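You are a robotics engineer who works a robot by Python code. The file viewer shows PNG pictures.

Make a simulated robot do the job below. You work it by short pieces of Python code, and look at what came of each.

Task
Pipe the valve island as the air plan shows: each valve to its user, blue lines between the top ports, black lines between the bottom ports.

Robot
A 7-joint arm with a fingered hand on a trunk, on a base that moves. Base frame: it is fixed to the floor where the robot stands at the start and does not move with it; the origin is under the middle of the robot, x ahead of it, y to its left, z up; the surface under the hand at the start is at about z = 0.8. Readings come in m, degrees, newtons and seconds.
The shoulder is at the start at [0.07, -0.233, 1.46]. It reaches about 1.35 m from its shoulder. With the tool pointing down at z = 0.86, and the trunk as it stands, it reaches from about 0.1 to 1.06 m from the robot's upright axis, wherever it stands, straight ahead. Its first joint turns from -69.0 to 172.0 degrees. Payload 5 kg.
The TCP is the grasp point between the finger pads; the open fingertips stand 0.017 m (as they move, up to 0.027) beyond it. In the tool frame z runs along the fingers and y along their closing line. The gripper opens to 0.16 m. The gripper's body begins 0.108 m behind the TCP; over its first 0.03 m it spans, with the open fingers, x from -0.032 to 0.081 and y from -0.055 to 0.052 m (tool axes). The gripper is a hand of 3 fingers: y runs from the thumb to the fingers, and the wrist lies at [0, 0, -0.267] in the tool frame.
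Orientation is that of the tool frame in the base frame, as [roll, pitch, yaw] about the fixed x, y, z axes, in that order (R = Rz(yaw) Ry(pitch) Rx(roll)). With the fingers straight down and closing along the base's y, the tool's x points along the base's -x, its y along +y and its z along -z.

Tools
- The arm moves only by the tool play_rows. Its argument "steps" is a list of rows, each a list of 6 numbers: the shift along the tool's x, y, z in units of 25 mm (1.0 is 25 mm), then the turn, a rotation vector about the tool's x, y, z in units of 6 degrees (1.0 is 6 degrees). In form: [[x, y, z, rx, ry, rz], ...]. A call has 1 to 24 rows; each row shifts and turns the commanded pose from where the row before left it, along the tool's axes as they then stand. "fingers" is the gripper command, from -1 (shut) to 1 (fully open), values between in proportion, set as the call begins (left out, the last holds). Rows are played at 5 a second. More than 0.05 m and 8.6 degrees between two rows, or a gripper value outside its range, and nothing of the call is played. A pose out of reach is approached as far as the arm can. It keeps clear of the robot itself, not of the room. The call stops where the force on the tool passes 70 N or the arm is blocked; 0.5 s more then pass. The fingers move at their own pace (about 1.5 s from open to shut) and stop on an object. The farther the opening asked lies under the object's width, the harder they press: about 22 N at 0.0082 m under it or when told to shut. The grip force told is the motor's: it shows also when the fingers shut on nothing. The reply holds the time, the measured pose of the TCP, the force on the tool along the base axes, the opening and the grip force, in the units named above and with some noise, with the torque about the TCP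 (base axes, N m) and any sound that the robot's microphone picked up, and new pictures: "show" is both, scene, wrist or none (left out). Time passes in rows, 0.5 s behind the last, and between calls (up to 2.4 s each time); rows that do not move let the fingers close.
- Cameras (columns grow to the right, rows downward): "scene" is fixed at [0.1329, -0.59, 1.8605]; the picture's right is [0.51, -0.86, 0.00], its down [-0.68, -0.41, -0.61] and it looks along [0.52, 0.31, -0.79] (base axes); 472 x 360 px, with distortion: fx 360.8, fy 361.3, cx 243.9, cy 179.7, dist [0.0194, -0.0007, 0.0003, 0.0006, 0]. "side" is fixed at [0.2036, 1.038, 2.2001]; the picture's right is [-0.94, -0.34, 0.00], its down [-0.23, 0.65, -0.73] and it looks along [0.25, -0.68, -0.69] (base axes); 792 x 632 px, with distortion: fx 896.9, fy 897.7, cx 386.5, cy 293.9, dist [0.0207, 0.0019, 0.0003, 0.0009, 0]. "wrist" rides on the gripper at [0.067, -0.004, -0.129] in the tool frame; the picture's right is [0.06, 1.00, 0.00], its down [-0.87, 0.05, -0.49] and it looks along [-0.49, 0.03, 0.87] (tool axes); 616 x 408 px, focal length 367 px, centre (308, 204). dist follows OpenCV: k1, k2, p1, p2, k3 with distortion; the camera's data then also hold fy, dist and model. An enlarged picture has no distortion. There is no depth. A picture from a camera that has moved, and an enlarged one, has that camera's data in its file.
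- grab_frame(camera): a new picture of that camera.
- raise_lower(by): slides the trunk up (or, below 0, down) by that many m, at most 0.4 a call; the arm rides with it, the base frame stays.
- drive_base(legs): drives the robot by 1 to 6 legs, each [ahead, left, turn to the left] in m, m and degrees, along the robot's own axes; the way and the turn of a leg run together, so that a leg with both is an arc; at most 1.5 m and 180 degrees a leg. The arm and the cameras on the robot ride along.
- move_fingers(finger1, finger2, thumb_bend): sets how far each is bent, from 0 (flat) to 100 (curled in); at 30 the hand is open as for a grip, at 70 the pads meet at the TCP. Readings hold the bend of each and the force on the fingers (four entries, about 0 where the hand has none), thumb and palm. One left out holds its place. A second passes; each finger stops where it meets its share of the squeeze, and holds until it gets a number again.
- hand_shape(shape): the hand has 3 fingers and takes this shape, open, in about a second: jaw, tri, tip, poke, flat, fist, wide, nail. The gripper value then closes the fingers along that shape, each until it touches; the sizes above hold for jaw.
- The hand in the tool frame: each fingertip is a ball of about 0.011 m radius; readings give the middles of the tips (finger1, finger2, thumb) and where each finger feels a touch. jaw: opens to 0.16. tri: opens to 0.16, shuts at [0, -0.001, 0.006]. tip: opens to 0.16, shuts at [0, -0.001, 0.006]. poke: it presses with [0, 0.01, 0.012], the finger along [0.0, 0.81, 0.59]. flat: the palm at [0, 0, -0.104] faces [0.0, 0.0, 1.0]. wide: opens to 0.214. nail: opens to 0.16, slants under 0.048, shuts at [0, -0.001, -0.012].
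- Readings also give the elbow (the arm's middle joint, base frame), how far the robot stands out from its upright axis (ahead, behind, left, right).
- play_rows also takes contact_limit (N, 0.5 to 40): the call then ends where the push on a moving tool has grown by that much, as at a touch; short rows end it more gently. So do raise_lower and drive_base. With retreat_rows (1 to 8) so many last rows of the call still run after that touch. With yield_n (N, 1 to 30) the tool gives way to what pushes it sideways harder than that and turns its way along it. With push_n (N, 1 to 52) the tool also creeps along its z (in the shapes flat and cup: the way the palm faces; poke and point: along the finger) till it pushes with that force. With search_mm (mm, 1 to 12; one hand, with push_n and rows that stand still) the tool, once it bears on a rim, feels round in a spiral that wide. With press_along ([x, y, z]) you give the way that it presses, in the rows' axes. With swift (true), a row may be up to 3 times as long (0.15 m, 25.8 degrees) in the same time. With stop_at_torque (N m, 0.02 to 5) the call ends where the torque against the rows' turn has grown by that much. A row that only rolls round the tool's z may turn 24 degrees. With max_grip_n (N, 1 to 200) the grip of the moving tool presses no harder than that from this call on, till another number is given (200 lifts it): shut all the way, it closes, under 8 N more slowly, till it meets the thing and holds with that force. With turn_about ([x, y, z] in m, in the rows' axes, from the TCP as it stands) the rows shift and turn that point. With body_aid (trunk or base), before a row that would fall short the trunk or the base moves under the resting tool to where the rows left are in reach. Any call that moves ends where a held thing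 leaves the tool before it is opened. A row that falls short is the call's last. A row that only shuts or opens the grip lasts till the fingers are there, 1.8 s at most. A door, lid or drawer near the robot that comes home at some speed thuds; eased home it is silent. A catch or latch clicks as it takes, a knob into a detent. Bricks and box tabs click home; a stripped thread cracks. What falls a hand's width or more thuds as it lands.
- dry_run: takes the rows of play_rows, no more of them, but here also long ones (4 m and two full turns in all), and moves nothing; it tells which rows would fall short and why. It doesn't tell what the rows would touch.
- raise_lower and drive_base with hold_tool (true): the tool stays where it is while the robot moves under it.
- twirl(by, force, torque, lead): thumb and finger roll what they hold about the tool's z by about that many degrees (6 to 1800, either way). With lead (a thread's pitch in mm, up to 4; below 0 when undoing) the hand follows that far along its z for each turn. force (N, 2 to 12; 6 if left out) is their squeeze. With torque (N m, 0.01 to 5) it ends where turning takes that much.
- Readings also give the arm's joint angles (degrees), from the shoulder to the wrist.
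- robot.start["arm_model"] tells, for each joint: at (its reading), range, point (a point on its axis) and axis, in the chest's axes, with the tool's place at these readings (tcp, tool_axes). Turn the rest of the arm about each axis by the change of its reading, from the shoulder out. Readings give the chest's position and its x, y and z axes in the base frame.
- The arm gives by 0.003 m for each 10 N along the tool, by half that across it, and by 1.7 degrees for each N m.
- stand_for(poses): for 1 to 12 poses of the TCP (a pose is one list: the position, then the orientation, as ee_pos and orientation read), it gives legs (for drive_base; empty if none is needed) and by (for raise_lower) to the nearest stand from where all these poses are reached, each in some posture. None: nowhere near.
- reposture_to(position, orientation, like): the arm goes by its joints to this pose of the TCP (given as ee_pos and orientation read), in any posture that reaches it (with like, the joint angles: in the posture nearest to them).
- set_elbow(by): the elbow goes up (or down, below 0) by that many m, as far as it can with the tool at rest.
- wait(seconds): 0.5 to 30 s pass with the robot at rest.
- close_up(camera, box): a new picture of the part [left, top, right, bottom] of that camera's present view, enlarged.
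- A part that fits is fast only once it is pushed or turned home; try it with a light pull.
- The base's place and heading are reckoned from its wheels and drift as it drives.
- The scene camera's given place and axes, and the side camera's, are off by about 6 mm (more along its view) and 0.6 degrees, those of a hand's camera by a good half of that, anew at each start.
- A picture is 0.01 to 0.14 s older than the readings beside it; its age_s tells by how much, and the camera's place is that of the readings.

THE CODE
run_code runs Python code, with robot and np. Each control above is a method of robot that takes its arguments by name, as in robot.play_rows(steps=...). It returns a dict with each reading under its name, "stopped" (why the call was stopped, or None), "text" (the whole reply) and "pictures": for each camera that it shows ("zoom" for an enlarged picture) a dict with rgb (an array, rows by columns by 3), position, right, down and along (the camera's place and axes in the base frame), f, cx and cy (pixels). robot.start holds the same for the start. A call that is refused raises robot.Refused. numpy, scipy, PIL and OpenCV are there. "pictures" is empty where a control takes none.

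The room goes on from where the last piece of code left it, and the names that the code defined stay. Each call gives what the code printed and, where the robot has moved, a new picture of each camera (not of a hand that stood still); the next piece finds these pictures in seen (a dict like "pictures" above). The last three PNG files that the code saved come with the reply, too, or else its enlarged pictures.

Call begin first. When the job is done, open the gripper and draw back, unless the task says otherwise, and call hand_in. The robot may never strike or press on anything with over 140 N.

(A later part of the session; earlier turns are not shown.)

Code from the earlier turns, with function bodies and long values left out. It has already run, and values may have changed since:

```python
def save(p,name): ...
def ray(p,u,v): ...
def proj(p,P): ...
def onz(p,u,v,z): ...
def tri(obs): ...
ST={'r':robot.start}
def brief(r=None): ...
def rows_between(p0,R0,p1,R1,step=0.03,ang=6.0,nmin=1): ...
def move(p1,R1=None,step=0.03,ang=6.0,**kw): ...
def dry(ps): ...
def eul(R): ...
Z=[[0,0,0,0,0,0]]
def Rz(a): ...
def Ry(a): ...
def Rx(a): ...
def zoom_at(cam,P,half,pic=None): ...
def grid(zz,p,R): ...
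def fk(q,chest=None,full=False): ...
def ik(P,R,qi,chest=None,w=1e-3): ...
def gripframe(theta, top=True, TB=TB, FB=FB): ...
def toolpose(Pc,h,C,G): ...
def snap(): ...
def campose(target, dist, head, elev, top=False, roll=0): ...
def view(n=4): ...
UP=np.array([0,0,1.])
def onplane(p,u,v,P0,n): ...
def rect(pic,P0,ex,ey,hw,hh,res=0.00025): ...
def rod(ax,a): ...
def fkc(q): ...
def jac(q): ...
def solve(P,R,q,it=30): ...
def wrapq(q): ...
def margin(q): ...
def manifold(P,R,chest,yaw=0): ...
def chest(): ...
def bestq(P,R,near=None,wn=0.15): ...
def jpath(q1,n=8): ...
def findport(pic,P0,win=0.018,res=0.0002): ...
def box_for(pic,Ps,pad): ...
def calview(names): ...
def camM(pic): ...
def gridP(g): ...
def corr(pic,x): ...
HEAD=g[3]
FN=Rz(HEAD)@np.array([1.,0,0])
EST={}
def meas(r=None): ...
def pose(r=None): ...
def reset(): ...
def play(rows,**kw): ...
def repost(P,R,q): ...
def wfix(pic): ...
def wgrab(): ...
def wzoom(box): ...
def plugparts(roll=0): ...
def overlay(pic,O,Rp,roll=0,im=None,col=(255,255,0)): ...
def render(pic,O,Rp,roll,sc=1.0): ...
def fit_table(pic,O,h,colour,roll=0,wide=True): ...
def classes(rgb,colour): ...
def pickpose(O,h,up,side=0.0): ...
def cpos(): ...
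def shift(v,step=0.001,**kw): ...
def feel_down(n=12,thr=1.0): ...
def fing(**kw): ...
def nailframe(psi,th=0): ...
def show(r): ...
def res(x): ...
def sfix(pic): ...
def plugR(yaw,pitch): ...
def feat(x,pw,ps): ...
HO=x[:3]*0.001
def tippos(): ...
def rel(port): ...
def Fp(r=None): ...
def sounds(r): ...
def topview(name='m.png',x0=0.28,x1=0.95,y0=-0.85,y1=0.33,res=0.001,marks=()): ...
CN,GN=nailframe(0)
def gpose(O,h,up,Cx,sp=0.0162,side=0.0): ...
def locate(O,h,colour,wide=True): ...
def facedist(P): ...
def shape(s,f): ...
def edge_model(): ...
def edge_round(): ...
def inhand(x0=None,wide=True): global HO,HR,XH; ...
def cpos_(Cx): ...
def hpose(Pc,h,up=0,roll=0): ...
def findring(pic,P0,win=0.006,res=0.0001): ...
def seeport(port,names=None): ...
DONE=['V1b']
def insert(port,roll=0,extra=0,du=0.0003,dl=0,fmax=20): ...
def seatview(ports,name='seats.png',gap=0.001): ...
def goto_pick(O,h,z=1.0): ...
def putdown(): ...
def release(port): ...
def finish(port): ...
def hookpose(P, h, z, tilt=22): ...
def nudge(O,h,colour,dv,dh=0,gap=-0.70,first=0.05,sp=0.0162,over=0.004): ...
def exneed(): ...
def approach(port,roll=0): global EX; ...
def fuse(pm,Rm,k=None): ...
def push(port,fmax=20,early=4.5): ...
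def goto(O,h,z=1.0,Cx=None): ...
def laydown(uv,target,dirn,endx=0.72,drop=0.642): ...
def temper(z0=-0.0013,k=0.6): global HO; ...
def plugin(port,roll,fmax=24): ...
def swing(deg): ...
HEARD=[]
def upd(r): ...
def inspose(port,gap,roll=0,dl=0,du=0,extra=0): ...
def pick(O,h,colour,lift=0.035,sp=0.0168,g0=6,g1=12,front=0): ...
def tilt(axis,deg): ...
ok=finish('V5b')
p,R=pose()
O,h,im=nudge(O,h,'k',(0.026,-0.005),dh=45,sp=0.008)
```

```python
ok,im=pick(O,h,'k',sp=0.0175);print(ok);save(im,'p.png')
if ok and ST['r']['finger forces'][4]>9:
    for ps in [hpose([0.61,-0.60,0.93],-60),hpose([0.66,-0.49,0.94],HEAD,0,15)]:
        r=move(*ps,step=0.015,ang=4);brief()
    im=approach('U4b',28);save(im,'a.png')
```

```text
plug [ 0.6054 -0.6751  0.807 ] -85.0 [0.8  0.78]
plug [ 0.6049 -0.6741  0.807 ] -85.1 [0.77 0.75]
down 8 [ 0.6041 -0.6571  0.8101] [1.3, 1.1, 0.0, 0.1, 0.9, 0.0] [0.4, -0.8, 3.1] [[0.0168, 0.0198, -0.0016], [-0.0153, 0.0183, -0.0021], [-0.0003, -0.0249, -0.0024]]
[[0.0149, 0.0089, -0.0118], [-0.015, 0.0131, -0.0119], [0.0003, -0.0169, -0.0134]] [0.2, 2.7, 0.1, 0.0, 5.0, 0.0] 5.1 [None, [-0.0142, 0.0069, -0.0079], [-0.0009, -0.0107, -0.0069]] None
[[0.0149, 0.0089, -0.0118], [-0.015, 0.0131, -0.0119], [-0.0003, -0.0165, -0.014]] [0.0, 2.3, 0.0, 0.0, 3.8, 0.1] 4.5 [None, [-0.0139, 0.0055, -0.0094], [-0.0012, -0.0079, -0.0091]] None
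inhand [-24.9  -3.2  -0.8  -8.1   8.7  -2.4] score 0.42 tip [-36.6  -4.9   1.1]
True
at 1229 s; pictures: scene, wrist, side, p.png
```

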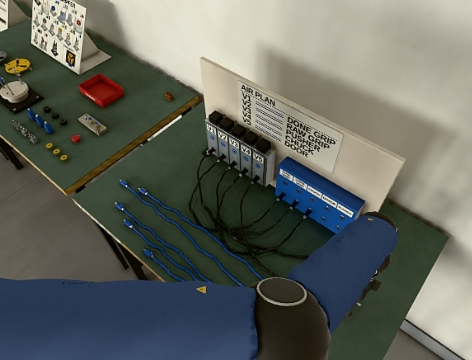

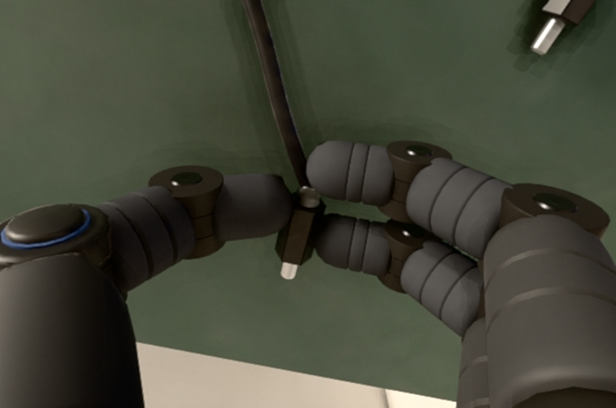

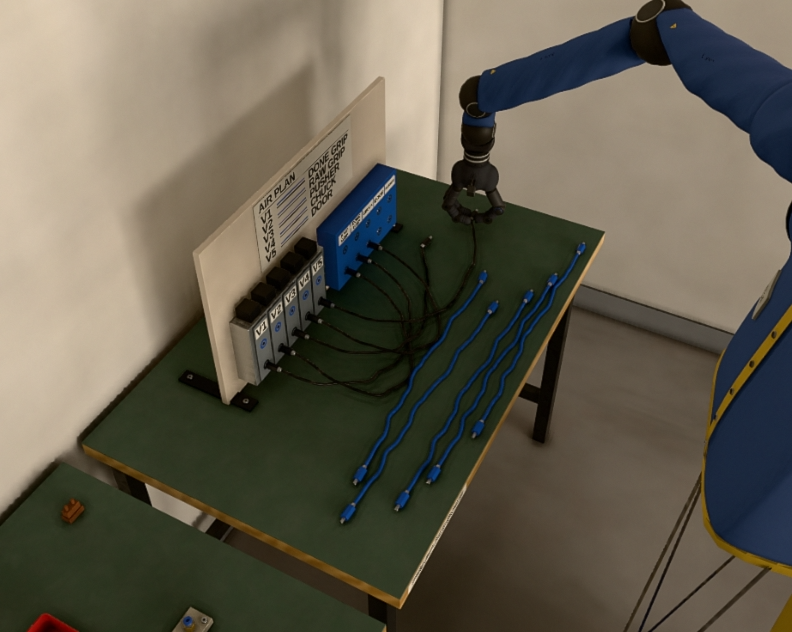

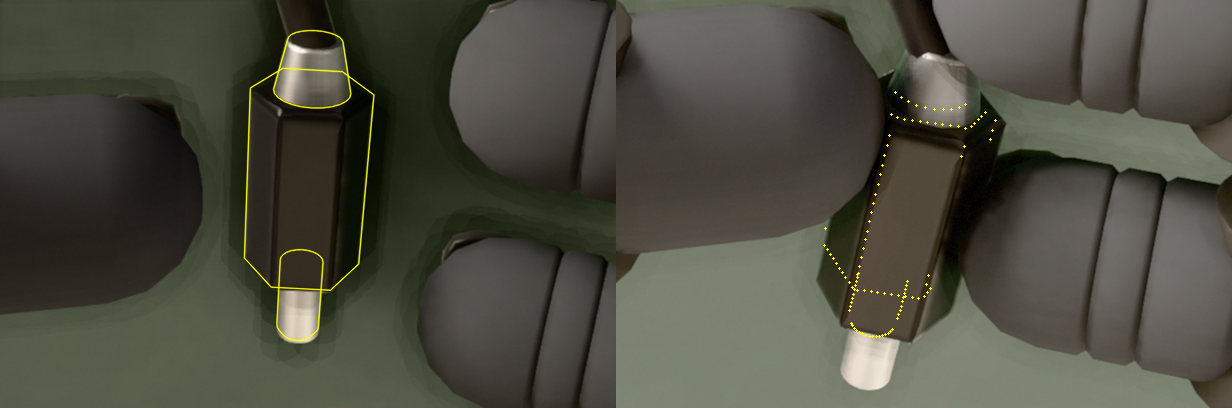

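```python
r=move(*hpose([0.612,-0.662,0.83],-65),step=0.008,ang=4)
p,R=pose();O=(p+R@np.array([-0.027,-0.003,-0.004]))[:2];h=-74
putdown()
ok,im=pick(O,h,'k',sp=0.0165);print(ok);save(im,'p.png')
```

```text
STOPPED: stopped in row 11: the force on the tool changed by as much as was asked; the commanded pose now lies on the row's line, as far along as the tool got
plug [ 0.6158 -0.6807  0.807 ] -69.1 [0.72 0.74]
plug [ 0.6157 -0.6808  0.807 ] -68.7 [0.75 0.74]
down 8 [ 0.6094 -0.6656  0.8096] [1.7, 2.0, 0.0, 0.1, 1.6, 0.0] [0.4, 0.6, 5.7] [[0.0135, 0.0197, -0.0028], [-0.016, 0.0205, -0.0018], [0.0001, -0.0258, -0.0021]]
[[0.0159, 0.007, -0.0118], [-0.0152, 0.0155, -0.0119], [0.0005, -0.0187, -0.0128]] [1.7, 2.9, 0.0, 0.0, 5.6, 0.0] 5.2 [[0.0147, 0.0066, -0.0024], [-0.016, 0.01, -0.0073], [0.0004, -0.0102, -0.0086]] None
[[0.0151, 0.0074, -0.0115], [-0.0152, 0.0155, -0.0119], [0.0005, -0.0187, -0.0128]] [0.0, 2.3, 0.0, 0.0, 4.5, 0.0] 5.1 [None, [-0.0169, 0.007, -0.0086], [0.0011, -0.0107, -0.0087]] None
inhand [-26.7   0.7  -6.    5.   -2.    2.8] score 0.66 tip [-38.6   1.7  -6.4]
True
at 1251 s; pictures: scene, wrist, side, p.png
```

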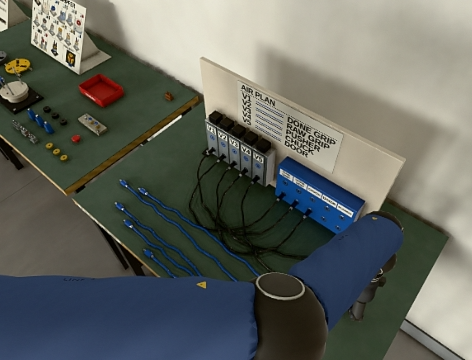

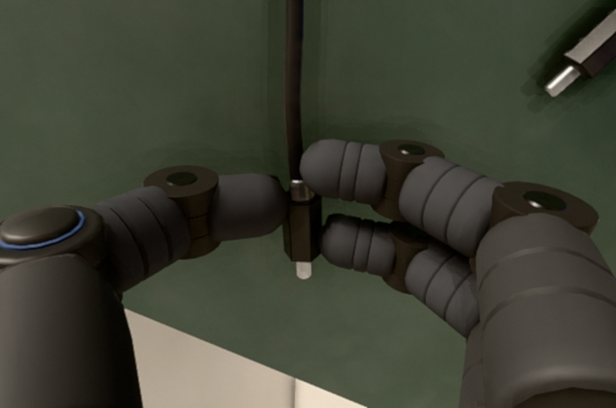

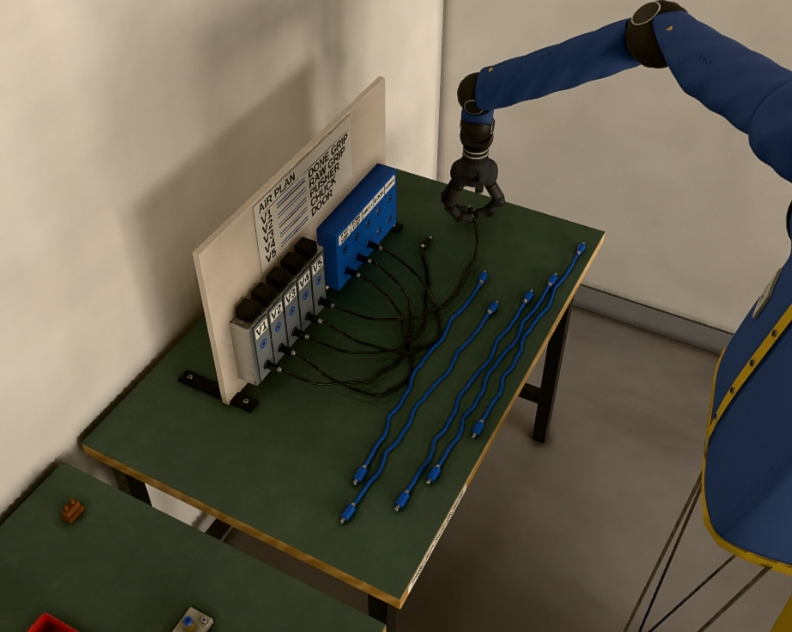

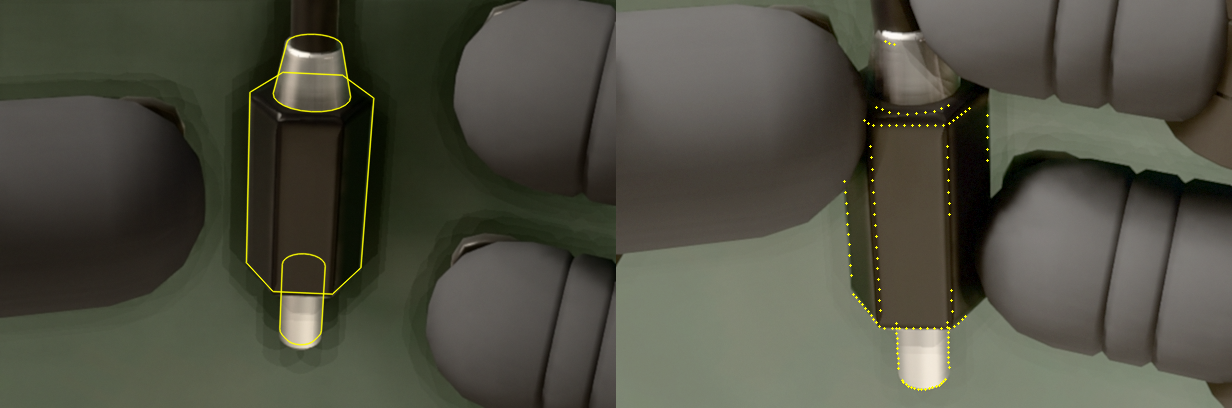

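```python
p,R=pose();O=(p+R@HO)[:2];h=-68
putdown()
ok,im=pick(O,h,'k',sp=0.0168,g0=9);print(ok);save(im,'p.png')
```

```text
STOPPED: stopped in row 11: the force on the tool changed by as much as was asked; the commanded pose now lies on the row's line, as far along as the tool got
plug [ 0.6166 -0.6798  0.807 ] -65.8 [0.76 0.75]
plug [ 0.616  -0.6809  0.807 ] -66.1 [0.68 0.74]
down 7 [ 0.61   -0.6656  0.8094] [1.3, 0.1, 0.0, 0.1, 1.6, 0.1] [0.8, -0.1, 2.2] [[0.0147, 0.0189, -0.0025], None, [-0.0001, -0.0252, -0.0026]]
[[0.0144, 0.0066, -0.0122], [-0.0141, 0.0159, -0.0112], [-0.0001, -0.0175, -0.0129]] [1.0, 3.2, 0.1, 0.0, 7.0, 0.0] 4.6 [[0.0154, 0.0077, -0.002], [-0.0168, 0.0091, -0.0078], [0.0018, -0.01, -0.0087]] None
[[0.015, 0.0072, -0.0107], [-0.0141, 0.0159, -0.0112], [-0.0001, -0.0175, -0.0129]] [0.0, 2.3, 0.0, 0.1, 5.0, 0.0] 4.9 [None, [-0.0168, 0.0066, -0.0079], [0.0005, -0.0094, -0.0093]] None
inhand [-27.5   1.   -5.3   4.5  -1.2   1.5] score 0.66 tip [-39.4   1.9  -5.5]
True
at 1271 s; pictures: scene, wrist, side, p.png
```

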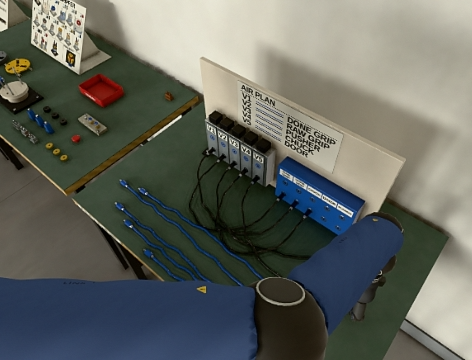

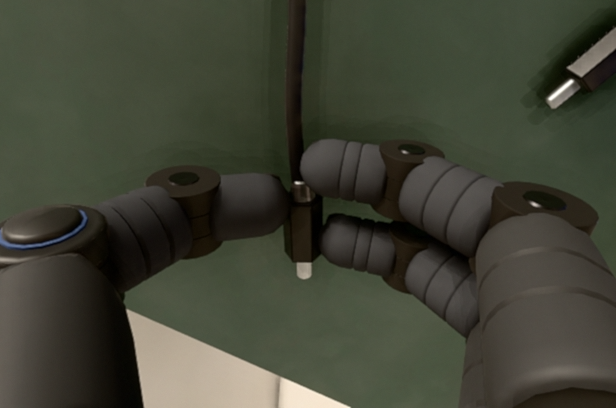

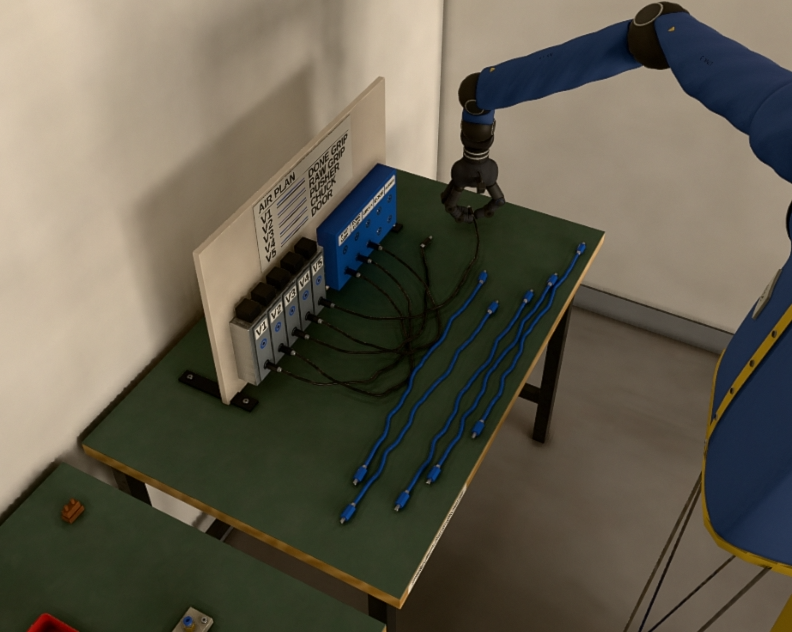

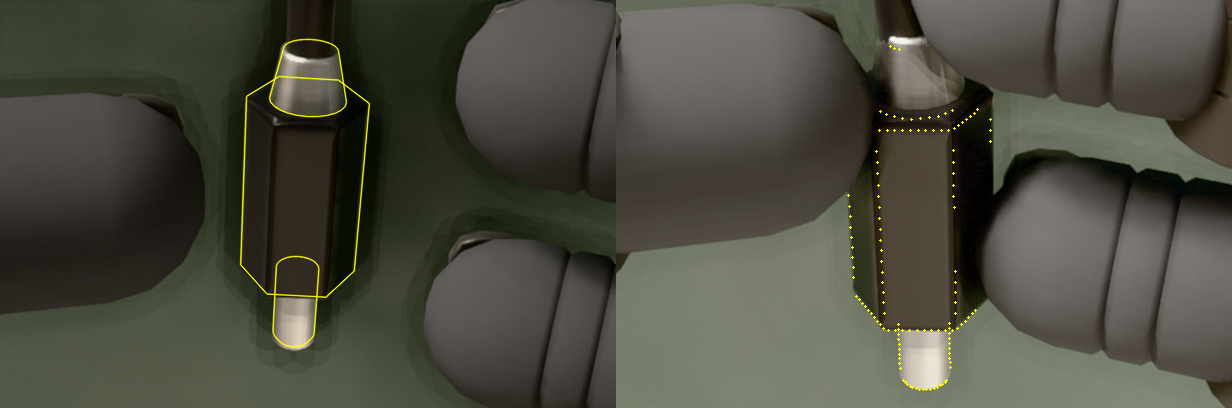

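```python
def pick(O,h,colour,lift=0.035,sp=0.0165,g0=6,g1=12,front=0,rise=0.0012):
    EST['lock']=False
    P,R=gpose(O,h,0.055,CN,sp-front);r=move(P,R)
    shape('nail',-0.68)
    O,h,im,sc=locate(O,h,colour)
    P,R=gpose(O,h,0.024,CN,sp-front);r=move(P,R,step=0.015)
    if front:
        P,R=gpose(O,h,0.012,CN,sp-front);r=move(P,R,step=0.006)
        P,R=gpose(O,h,0.012,CN,sp);r=move(P,R,step=0.006)
    O,h,im,sc=locate(O,h,colour,False)
    if min(sc)<0.4: print('bad fit');return False,im
    P,R=gpose(O,h,0.008,CN,sp);r=move(P,R,step=0.005)
    feel_down(thr=0.6)
    if cpos_(CN)[2]>0.8135: print('too high');return False,im
    shift(UP*(rise+0.00018*sum(ST['r']['finger forces'])),step=0.003)
    r=play(Z*10,fingers=-1,max_grip_n=g0);show(r);print(cpos_(CN))
    r=shift(UP*0.014,step=0.004);show(r)
    if r['stopped']: return False,im
    r=play(Z*6,fingers=-1,max_grip_n=g1)
    r=shift(UP*(lift-0.016)+Rz(h)[:,0]*front,step=0.008);show(r)
    if r['stopped'] or max(r['finger forces'])<2: return False,im
    return True,np.hstack([im,inhand()])
p,R=pose();O=(p+R@HO)[:2];h=-66
putdown()
ok,im=pick(O,h,'k');print(ok);save(im,'p.png')
```

```text
STOPPED: stopped in row 11: the force on the tool changed by as much as was asked; the commanded pose now lies on the row's line, as far along as the tool got
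plug [ 0.6162 -0.6829  0.807 ] -66.3 [0.74 0.75]
plug [ 0.6167 -0.6827  0.807 ] -66.1 [0.72 0.75]
down 6 [ 0.6101 -0.6674  0.8105] [0.9, 0.1, 0.0, 0.0, 0.6, 0.1] [0.0, 0.5, 1.6] [[0.0177, 0.0181, -0.0009], None, [0.0, -0.0249, -0.0012]]
[[0.0159, 0.0078, -0.011], [-0.0151, 0.0153, -0.0106], [0.0, -0.0174, -0.0128]] [0.0, 2.7, 0.0, 0.0, 5.5, 0.1] 5.1 [None, [-0.0161, 0.0075, -0.0079], [0.0014, -0.0103, -0.009]] None
[ 0.61   -0.6675  0.812 ]
[[0.0159, 0.0078, -0.011], [-0.0148, 0.0146, -0.0111], [0.0003, -0.0171, -0.0139]] [0.0, 2.4, 0.1, 0.0, 5.9, 0.0] 6.0 [None, [-0.0193, 0.0068, -0.0035], [0.0004, -0.0079, -0.0086]] None
[[0.0151, 0.0071, -0.0103], [-0.0148, 0.0132, -0.0112], [-0.0002, -0.0157, -0.0137]] [0.1, 5.6, 0.1, 0.0, 12.2, 0.0] 12.4 [None, [-0.0189, 0.0059, -0.0045], [-0.0021, -0.0079, -0.0064]] None
inhand [-24.7   0.2  -2.2   1.9   4.6  -3.5] score 0.66 tip [-36.7   0.5  -1.2]
True
at 1292 s; pictures: scene, wrist, side, p.png
```

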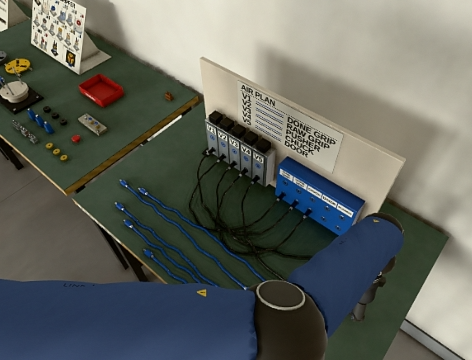

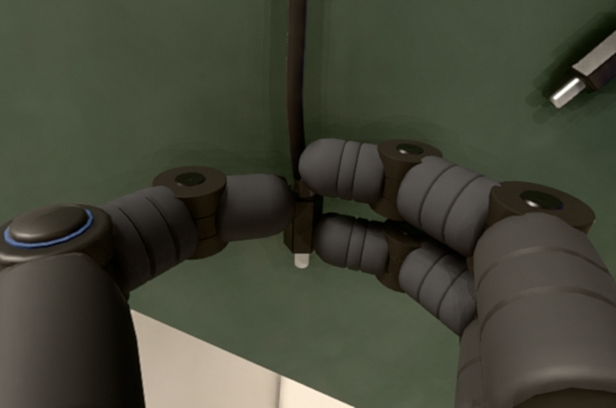

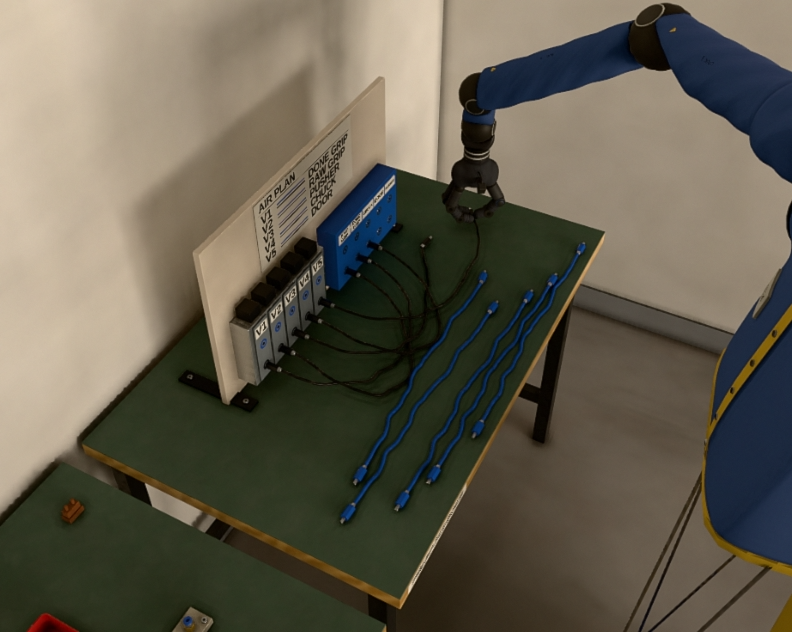

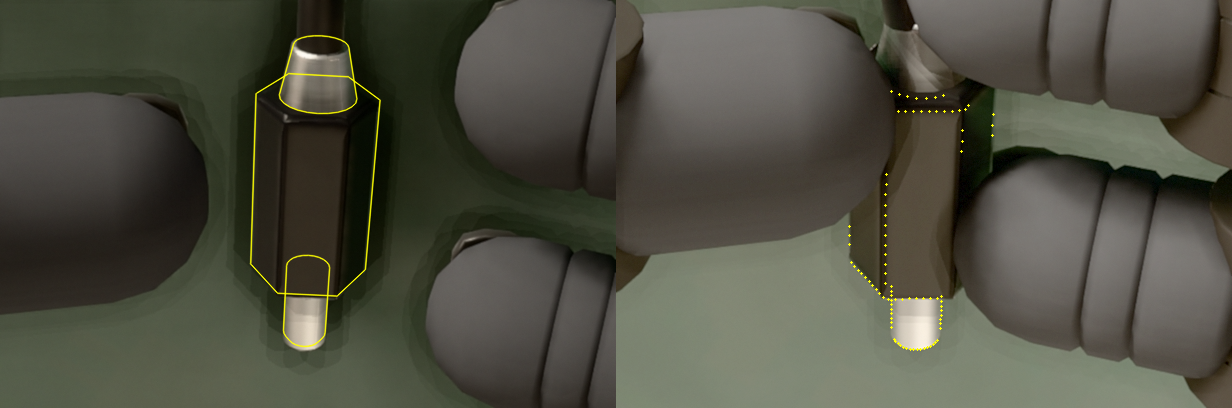

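```python
def plugin(port,roll,fmax=22):
    temper();n0=len(HEARD)
    ok=insert(port,roll,exneed(),fmax=fmax,du=0)
    if not ok and rel(port)[0]>13:
        r=shift(-FN*0.002,step=0.002);ok=tilt('yaw',3)
        if not ok: ok=push(port,29,99)
    ok=ok or any('snap' in s for t,ss in HEARD[n0:] for s in ss)
    if ok:
        if Fp()[0]<-18: shift(-FN*0.004,step=0.002)
        return finish(port)
    im=wzoom([240,172,368,300])['rgb'];save((255*(im/255.)**0.6).astype(np.uint8),'fail.png');return False
for ps in [hpose([0.61,-0.60,0.93],-55),hpose([0.66,-0.49,0.94],HEAD,0,15)]:
    r=move(*ps,step=0.015,ang=4);brief()
im=approach('U4b',28);save(im,'a.png')
```

```text
t 1294.5 p [0.606, -0.5924, 0.9186] o [-180.0, -0.1, 124.7] F [-0.5, 0.3, 0.1] gap 0.0014 g 11.8 q [90.5, 65.4, -118.8, 73.6, -62.5, 7.5, 65.5] stop None
t 1297.5 p [0.6533, -0.4852, 0.9263] o [165.2, -0.1, 171.6] F [-0.1, -0.4, 0.2] gap 0.0014 g 12.2 q [92.7, 61.6, -122.9, 74.1, -54.4, 22.4, 24.8] stop None
[[0.0151, 0.0071, -0.0103], [-0.0148, 0.0132, -0.0112], [-0.0002, -0.0157, -0.0137]] [0.0, 6.0, 0.0, 0.1, 12.8, 0.0] 12.0 [None, [-0.0189, 0.006, -0.004], [-0.0017, -0.0077, -0.0056]] None
inhand [-24.6   0.2  -2.5   1.8   4.   -3.6] score 0.72 tip [-36.6   0.5  -1.7]
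t 1301.0 p [0.7264, -0.4785, 0.8708] o [151.8, 4.1, 169.0] F [-0.2, 0.0, -0.5] gap 0.0014 g 12.3 q [79.3, 55.2, -116.4, 55.8, -41.7, 38.4, 23.0] stop None
seen {'U4b': 0.8, 'U5b': 0.79} corr [-0.  -0.1 -0.1] rel [-21.9  -0.2   0. ]
at 1301 s; pictures: scene, wrist, side, a.png
```

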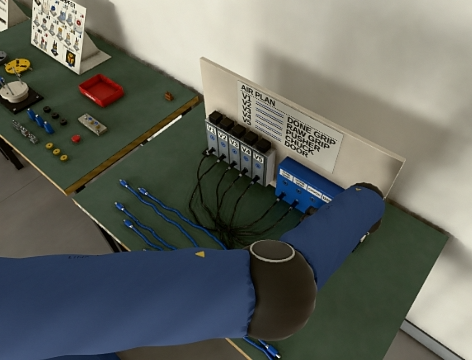

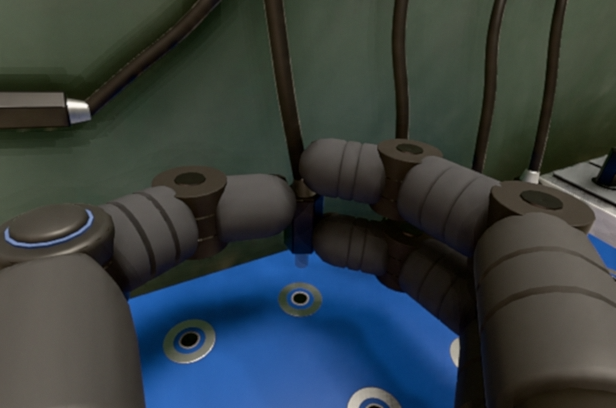

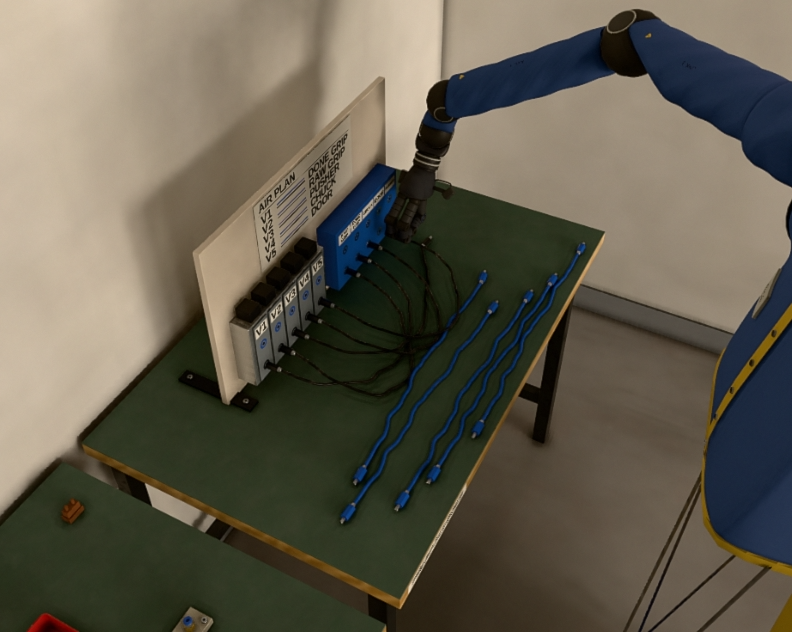

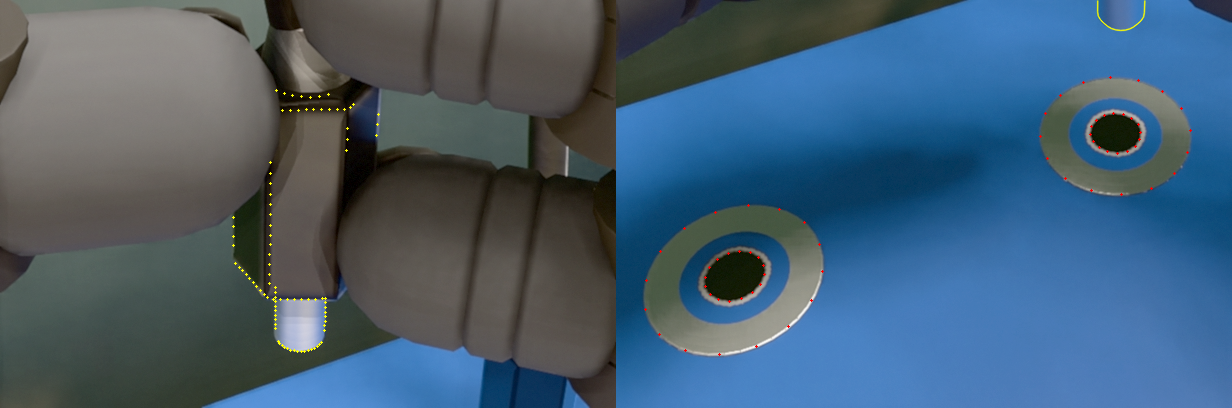

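```python
ok=plugin('U4b',28);print(ok,DONE)
if ok: topview()
```

```text
tempered 0.2
seen {'U4b': 0.8, 'U5b': 0.79} corr [-0.6 -0.8  0.2] rel [-12.4  -0.9   0.2]
SOUND ['heard: snap']
-0:0,-0,-1 1:0,-1,0 2:-0,-0,-0 3:-1,-0,-0 4:-2,0,-0 5:-4,1,-0 6:-4,0,0 7:-5,2,2 8:-6,-0,-0 9:-6,1,-1 10:-9,-0,-1 11:-9,0,-1 12:-11,1,1 13:-12,-0,2 14:-11,1,1 15:-11,2,1 16:-12,1,0['heard: snap']
[0.0, 12.4, 0.0, 0.0, 13.8, 0.0] [-0.03, -0.19, 0.08] [None, [-0.0188, 0.007, -0.0042], [-0.0003, -0.0064, -0.0065]] [16.   0.3  0.7]
pull [-9.9, -7.5, -5.5, -3.0, -1.2, 2.6, 5.9] True []
seat [10.4  0.3  0.7] [ 2.3 -0.5 -1.9]
[0.0, 0.3, 0.1, 0.0, 0.0, 0.0] [ 0.4 -0.2 -0.2] []
[ 0.1 -0.3 -0.7] []
True ['V1b', 'U1b', 'V2b', 'U2b', 'V3b', 'V4b', 'U3b', 'V5b', 'U4b']
at 1320 s; pictures: scene, wrist, side, m.png
```

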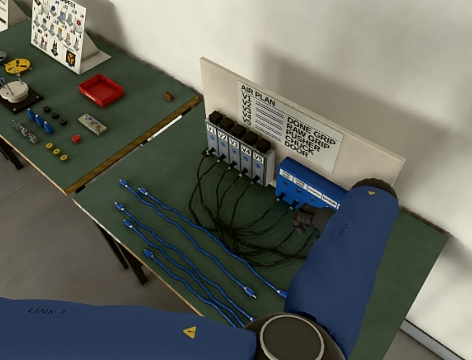

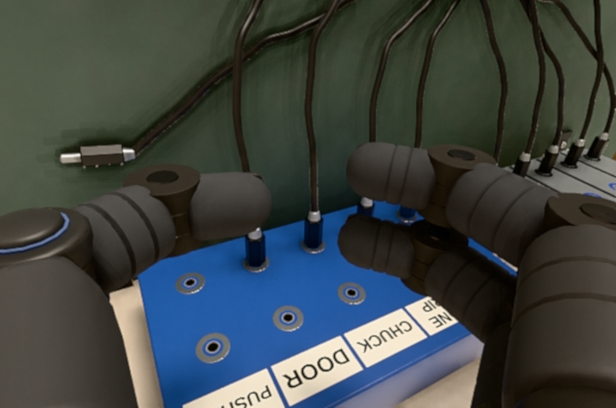

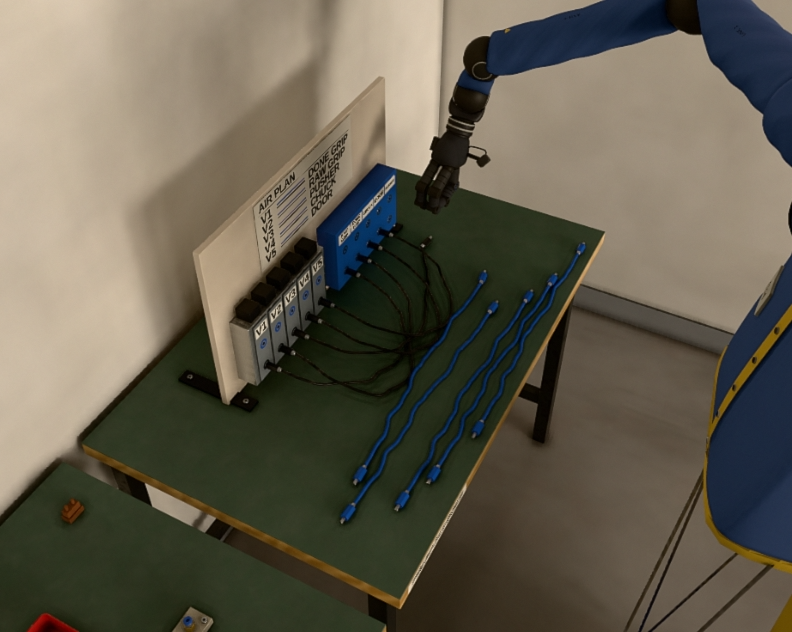

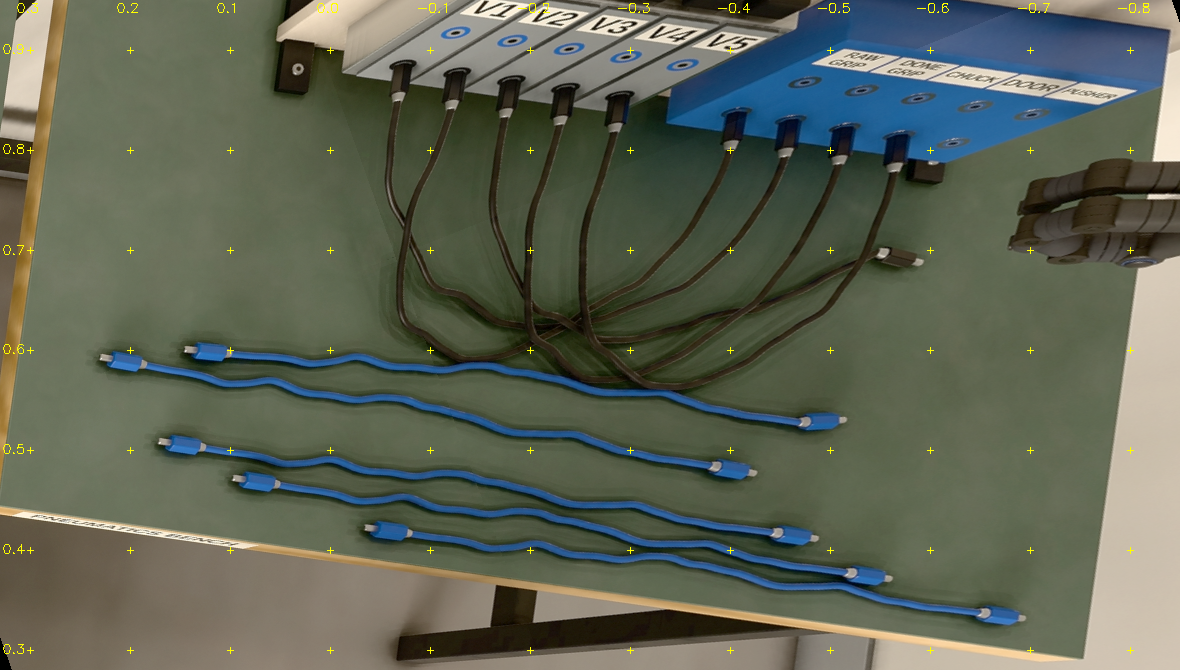

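```python
wp=wgrab();O,h,im,sc=locate([0.690,-0.582],-103,'k');save(im,'l.png');print(facedist(O-Rz(h)[:,0]*0.0165))
```

```text
plug [ 0.6891 -0.5765  0.807 ] -104.1 [0.8  0.64]
0.07952973530150224
at 1320 s; pictures: l.png
```

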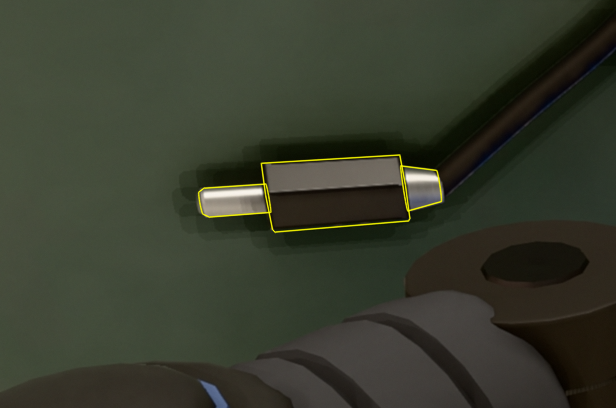

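```python
p,R=pose();move([0.60,-0.56,1.0],R)
shape('tip',-0.72)
goto(O[:2]+np.array([-0.03,0]),h,0.97)
O,h,im=nudge(O[:2],h,'k',(-0.032,-0.008),dh=22,gap=-0.72)
save(im,'n.png');print(O,h)
```

```text
[85.0, 60.5, -106.1, 68.3, -70.2, 4.6, 113.6] [-0. -0. -0.]
plug [ 0.6899 -0.5766  0.807 ] -104.0 [0.86 0.76]
F [0.2, 0.2, 0.3] [0.0, 0.1, 0.0, 0.1, 0.0, 0.1]
plug [ 0.6607 -0.5817  0.807 ] -94.8 [0.77 0.79]
[ 0.6607 -0.5817  0.807 ] -94.82095557885202
at 1339 s; pictures: scene, wrist, side, n.png
```

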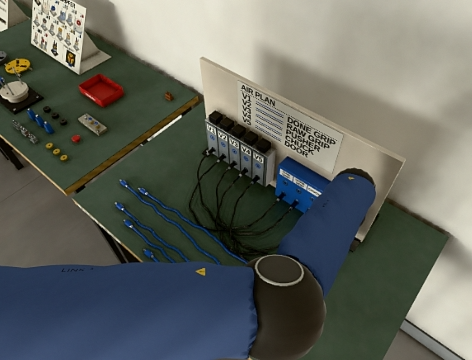

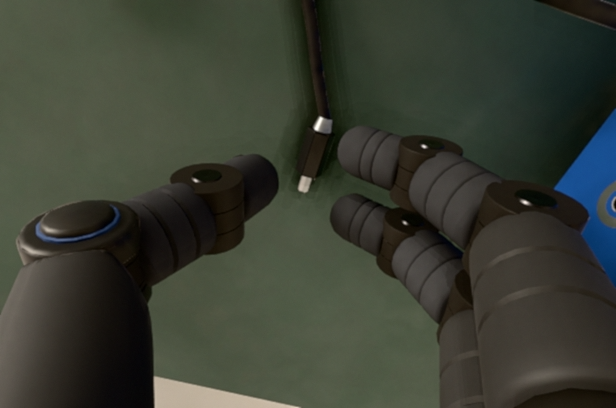

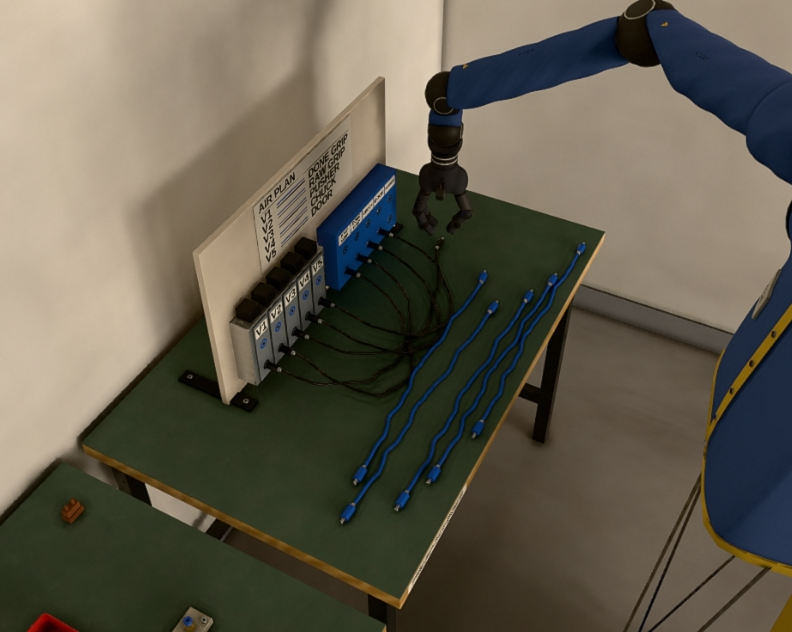

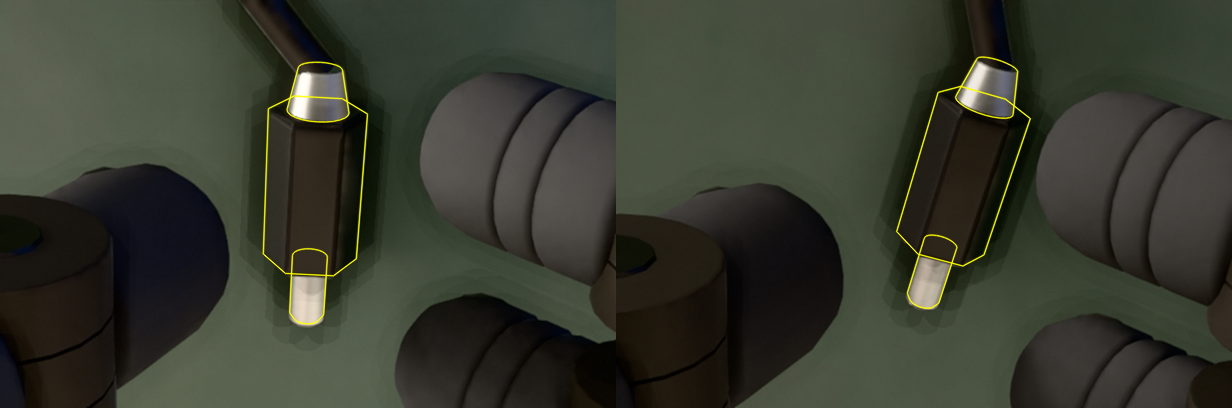

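```python
O,h,im=nudge(O[:2],h,'k',(0.012,-0.001),dh=24,sp=0.008,gap=-0.72)
save(im,'n.png');print(O,h)
ok,im=pick(O,h,'k');print(ok);save(im,'p.png')
```

```text
plug [ 0.6598 -0.582   0.807 ] -95.0 [0.77 0.73]
F [-0.2, -0.3, 0.2] [0.0, 0.0, 0.1, 0.1, 0.1, 0.1]
plug [ 0.6732 -0.58    0.807 ] -69.1 [0.76 0.71]
[ 0.6732 -0.58    0.807 ] -69.10980740573599
plug [ 0.6725 -0.5806  0.807 ] -69.2 [0.72 0.71]
plug [ 0.6735 -0.5811  0.807 ] -69.3 [0.66 0.71]
down 7 [ 0.6686 -0.5662  0.809 ] [1.7, 2.1, 0.0, 0.0, 1.3, 0.1] [-0.2, -0.8, 5.2] [[0.0153, 0.0186, -0.0012], [-0.0159, 0.0193, -0.002], [-0.0008, -0.0248, -0.0016]]
[[0.0153, 0.0088, -0.0106], [-0.0144, 0.0153, -0.0109], [0.0002, -0.0177, -0.0129]] [0.5, 2.6, 0.0, 0.1, 6.2, 0.0] 5.3 [[0.0148, 0.0073, -0.0016], [-0.0155, 0.0065, -0.008], [0.0002, -0.0089, -0.009]] None
[ 0.6685 -0.5662  0.811 ]
[[0.0147, 0.0077, -0.0108], [-0.0153, 0.0143, -0.0112], [0.0001, -0.0161, -0.0137]] [0.1, 2.2, 0.0, 0.1, 5.9, 0.1] 6.0 [None, [-0.0181, 0.0059, -0.0056], [0.0008, -0.0076, -0.0079]] None
[[0.0154, 0.0068, -0.0096], [-0.0153, 0.0128, -0.0115], [0.0003, -0.016, -0.0133]] [0.0, 5.8, 0.0, 0.0, 11.9, 0.1] 12.5 [None, [-0.0176, 0.0064, -0.0043], [0.001, -0.0077, -0.0064]] None
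inhand [-23.1   0.3  -2.5   2.6   4.3  -4.6] score 0.65 tip [-35.    0.9  -1.6]
True
at 1369 s; pictures: scene, wrist, side, n.png, p.png
```

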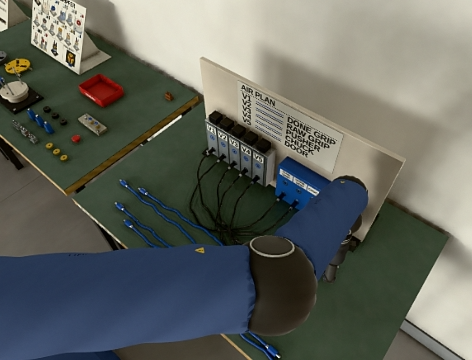

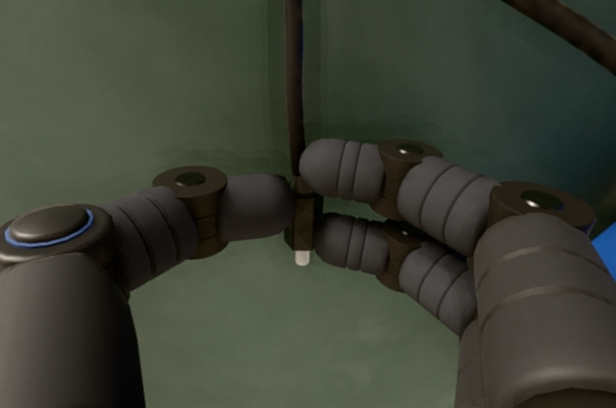

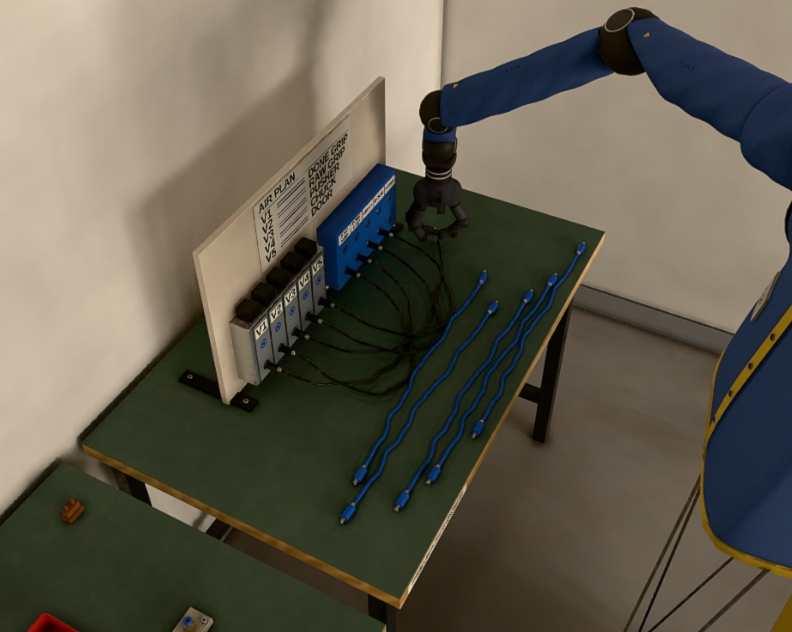

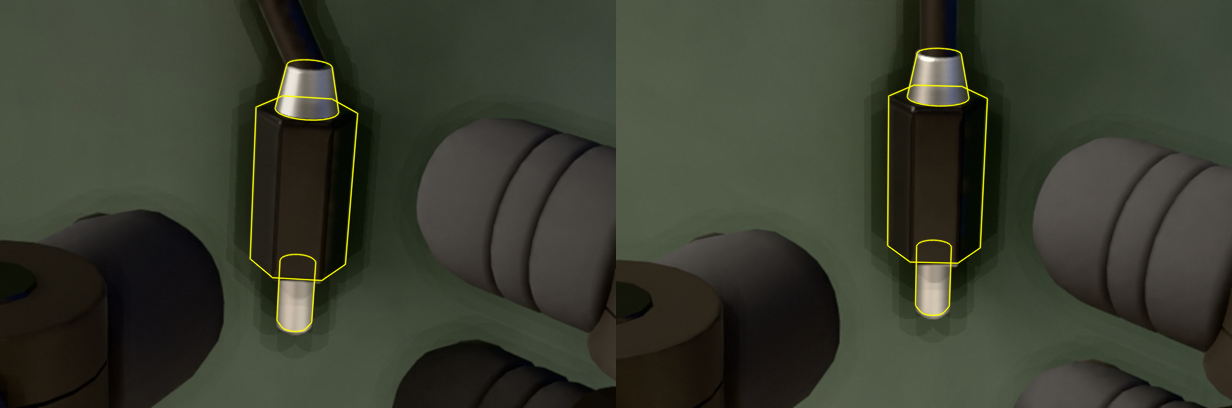

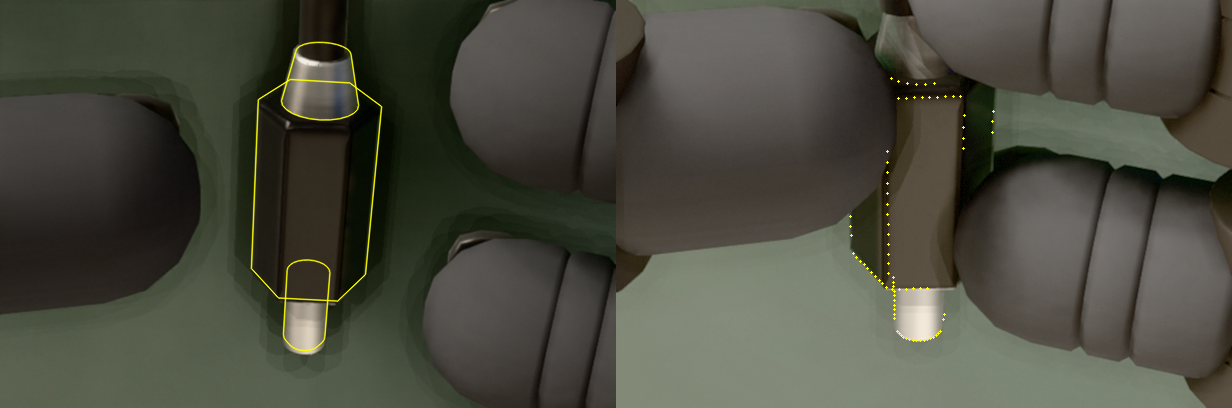

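```python
r=shift([-0.012,-0.008,0],step=0.008)
p,R=pose();O=(p+R@HO)[:2];h=-69
putdown()
ok,im=pick(O,h,'k',sp=0.0175);print(ok);save(im,'p.png')
```

```text
STOPPED: stopped in row 6: the force on the tool changed by as much as was asked; the commanded pose now lies on the row's line, as far along as the tool got
plug [ 0.6614 -0.587   0.807 ] -67.8 [0.65 0.7 ]
plug [ 0.6616 -0.5873  0.807 ] -67.4 [0.69 0.7 ]
down 6 [ 0.6548 -0.5718  0.8103] [0.6, 0.4, 0.0, 0.0, 2.1, 0.0] [-0.2, -1.2, 2.9] [[0.0163, 0.0189, -0.0008], [-0.0139, 0.0203, -0.0011], [0.0, -0.0221, -0.0007]]
[[0.015, 0.007, -0.0108], [-0.015, 0.0154, -0.011], [0.0, -0.0183, -0.0129]] [0.1, 2.1, 0.0, 0.0, 5.5, 0.1] 4.9 [None, [-0.0164, 0.0073, -0.0076], [0.002, -0.0097, -0.008]] None
[ 0.6545 -0.5719  0.8121]
[[0.015, 0.007, -0.0108], [-0.016, 0.0153, -0.0125], [0.0, -0.0157, -0.0124]] [0.1, 2.0, 0.1, 0.0, 5.5, 0.1] 6.3 [None, [-0.0177, 0.0069, -0.0052], [0.0004, -0.0082, -0.0067]] None
[[0.0149, 0.0059, -0.0111], [-0.0151, 0.0146, -0.012], [0.0, -0.0157, -0.0124]] [0.0, 4.8, 0.0, 0.1, 11.2, 0.0] 11.8 [None, [-0.0165, 0.0056, -0.0052], [0.0009, -0.0071, -0.006]] None
inhand [-25.3   0.8  -2.6   3.    3.2  -1.8] score 0.62 tip [-37.2   1.5  -1.9]
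True
at 1390 s; pictures: scene, wrist, side, p.png
```

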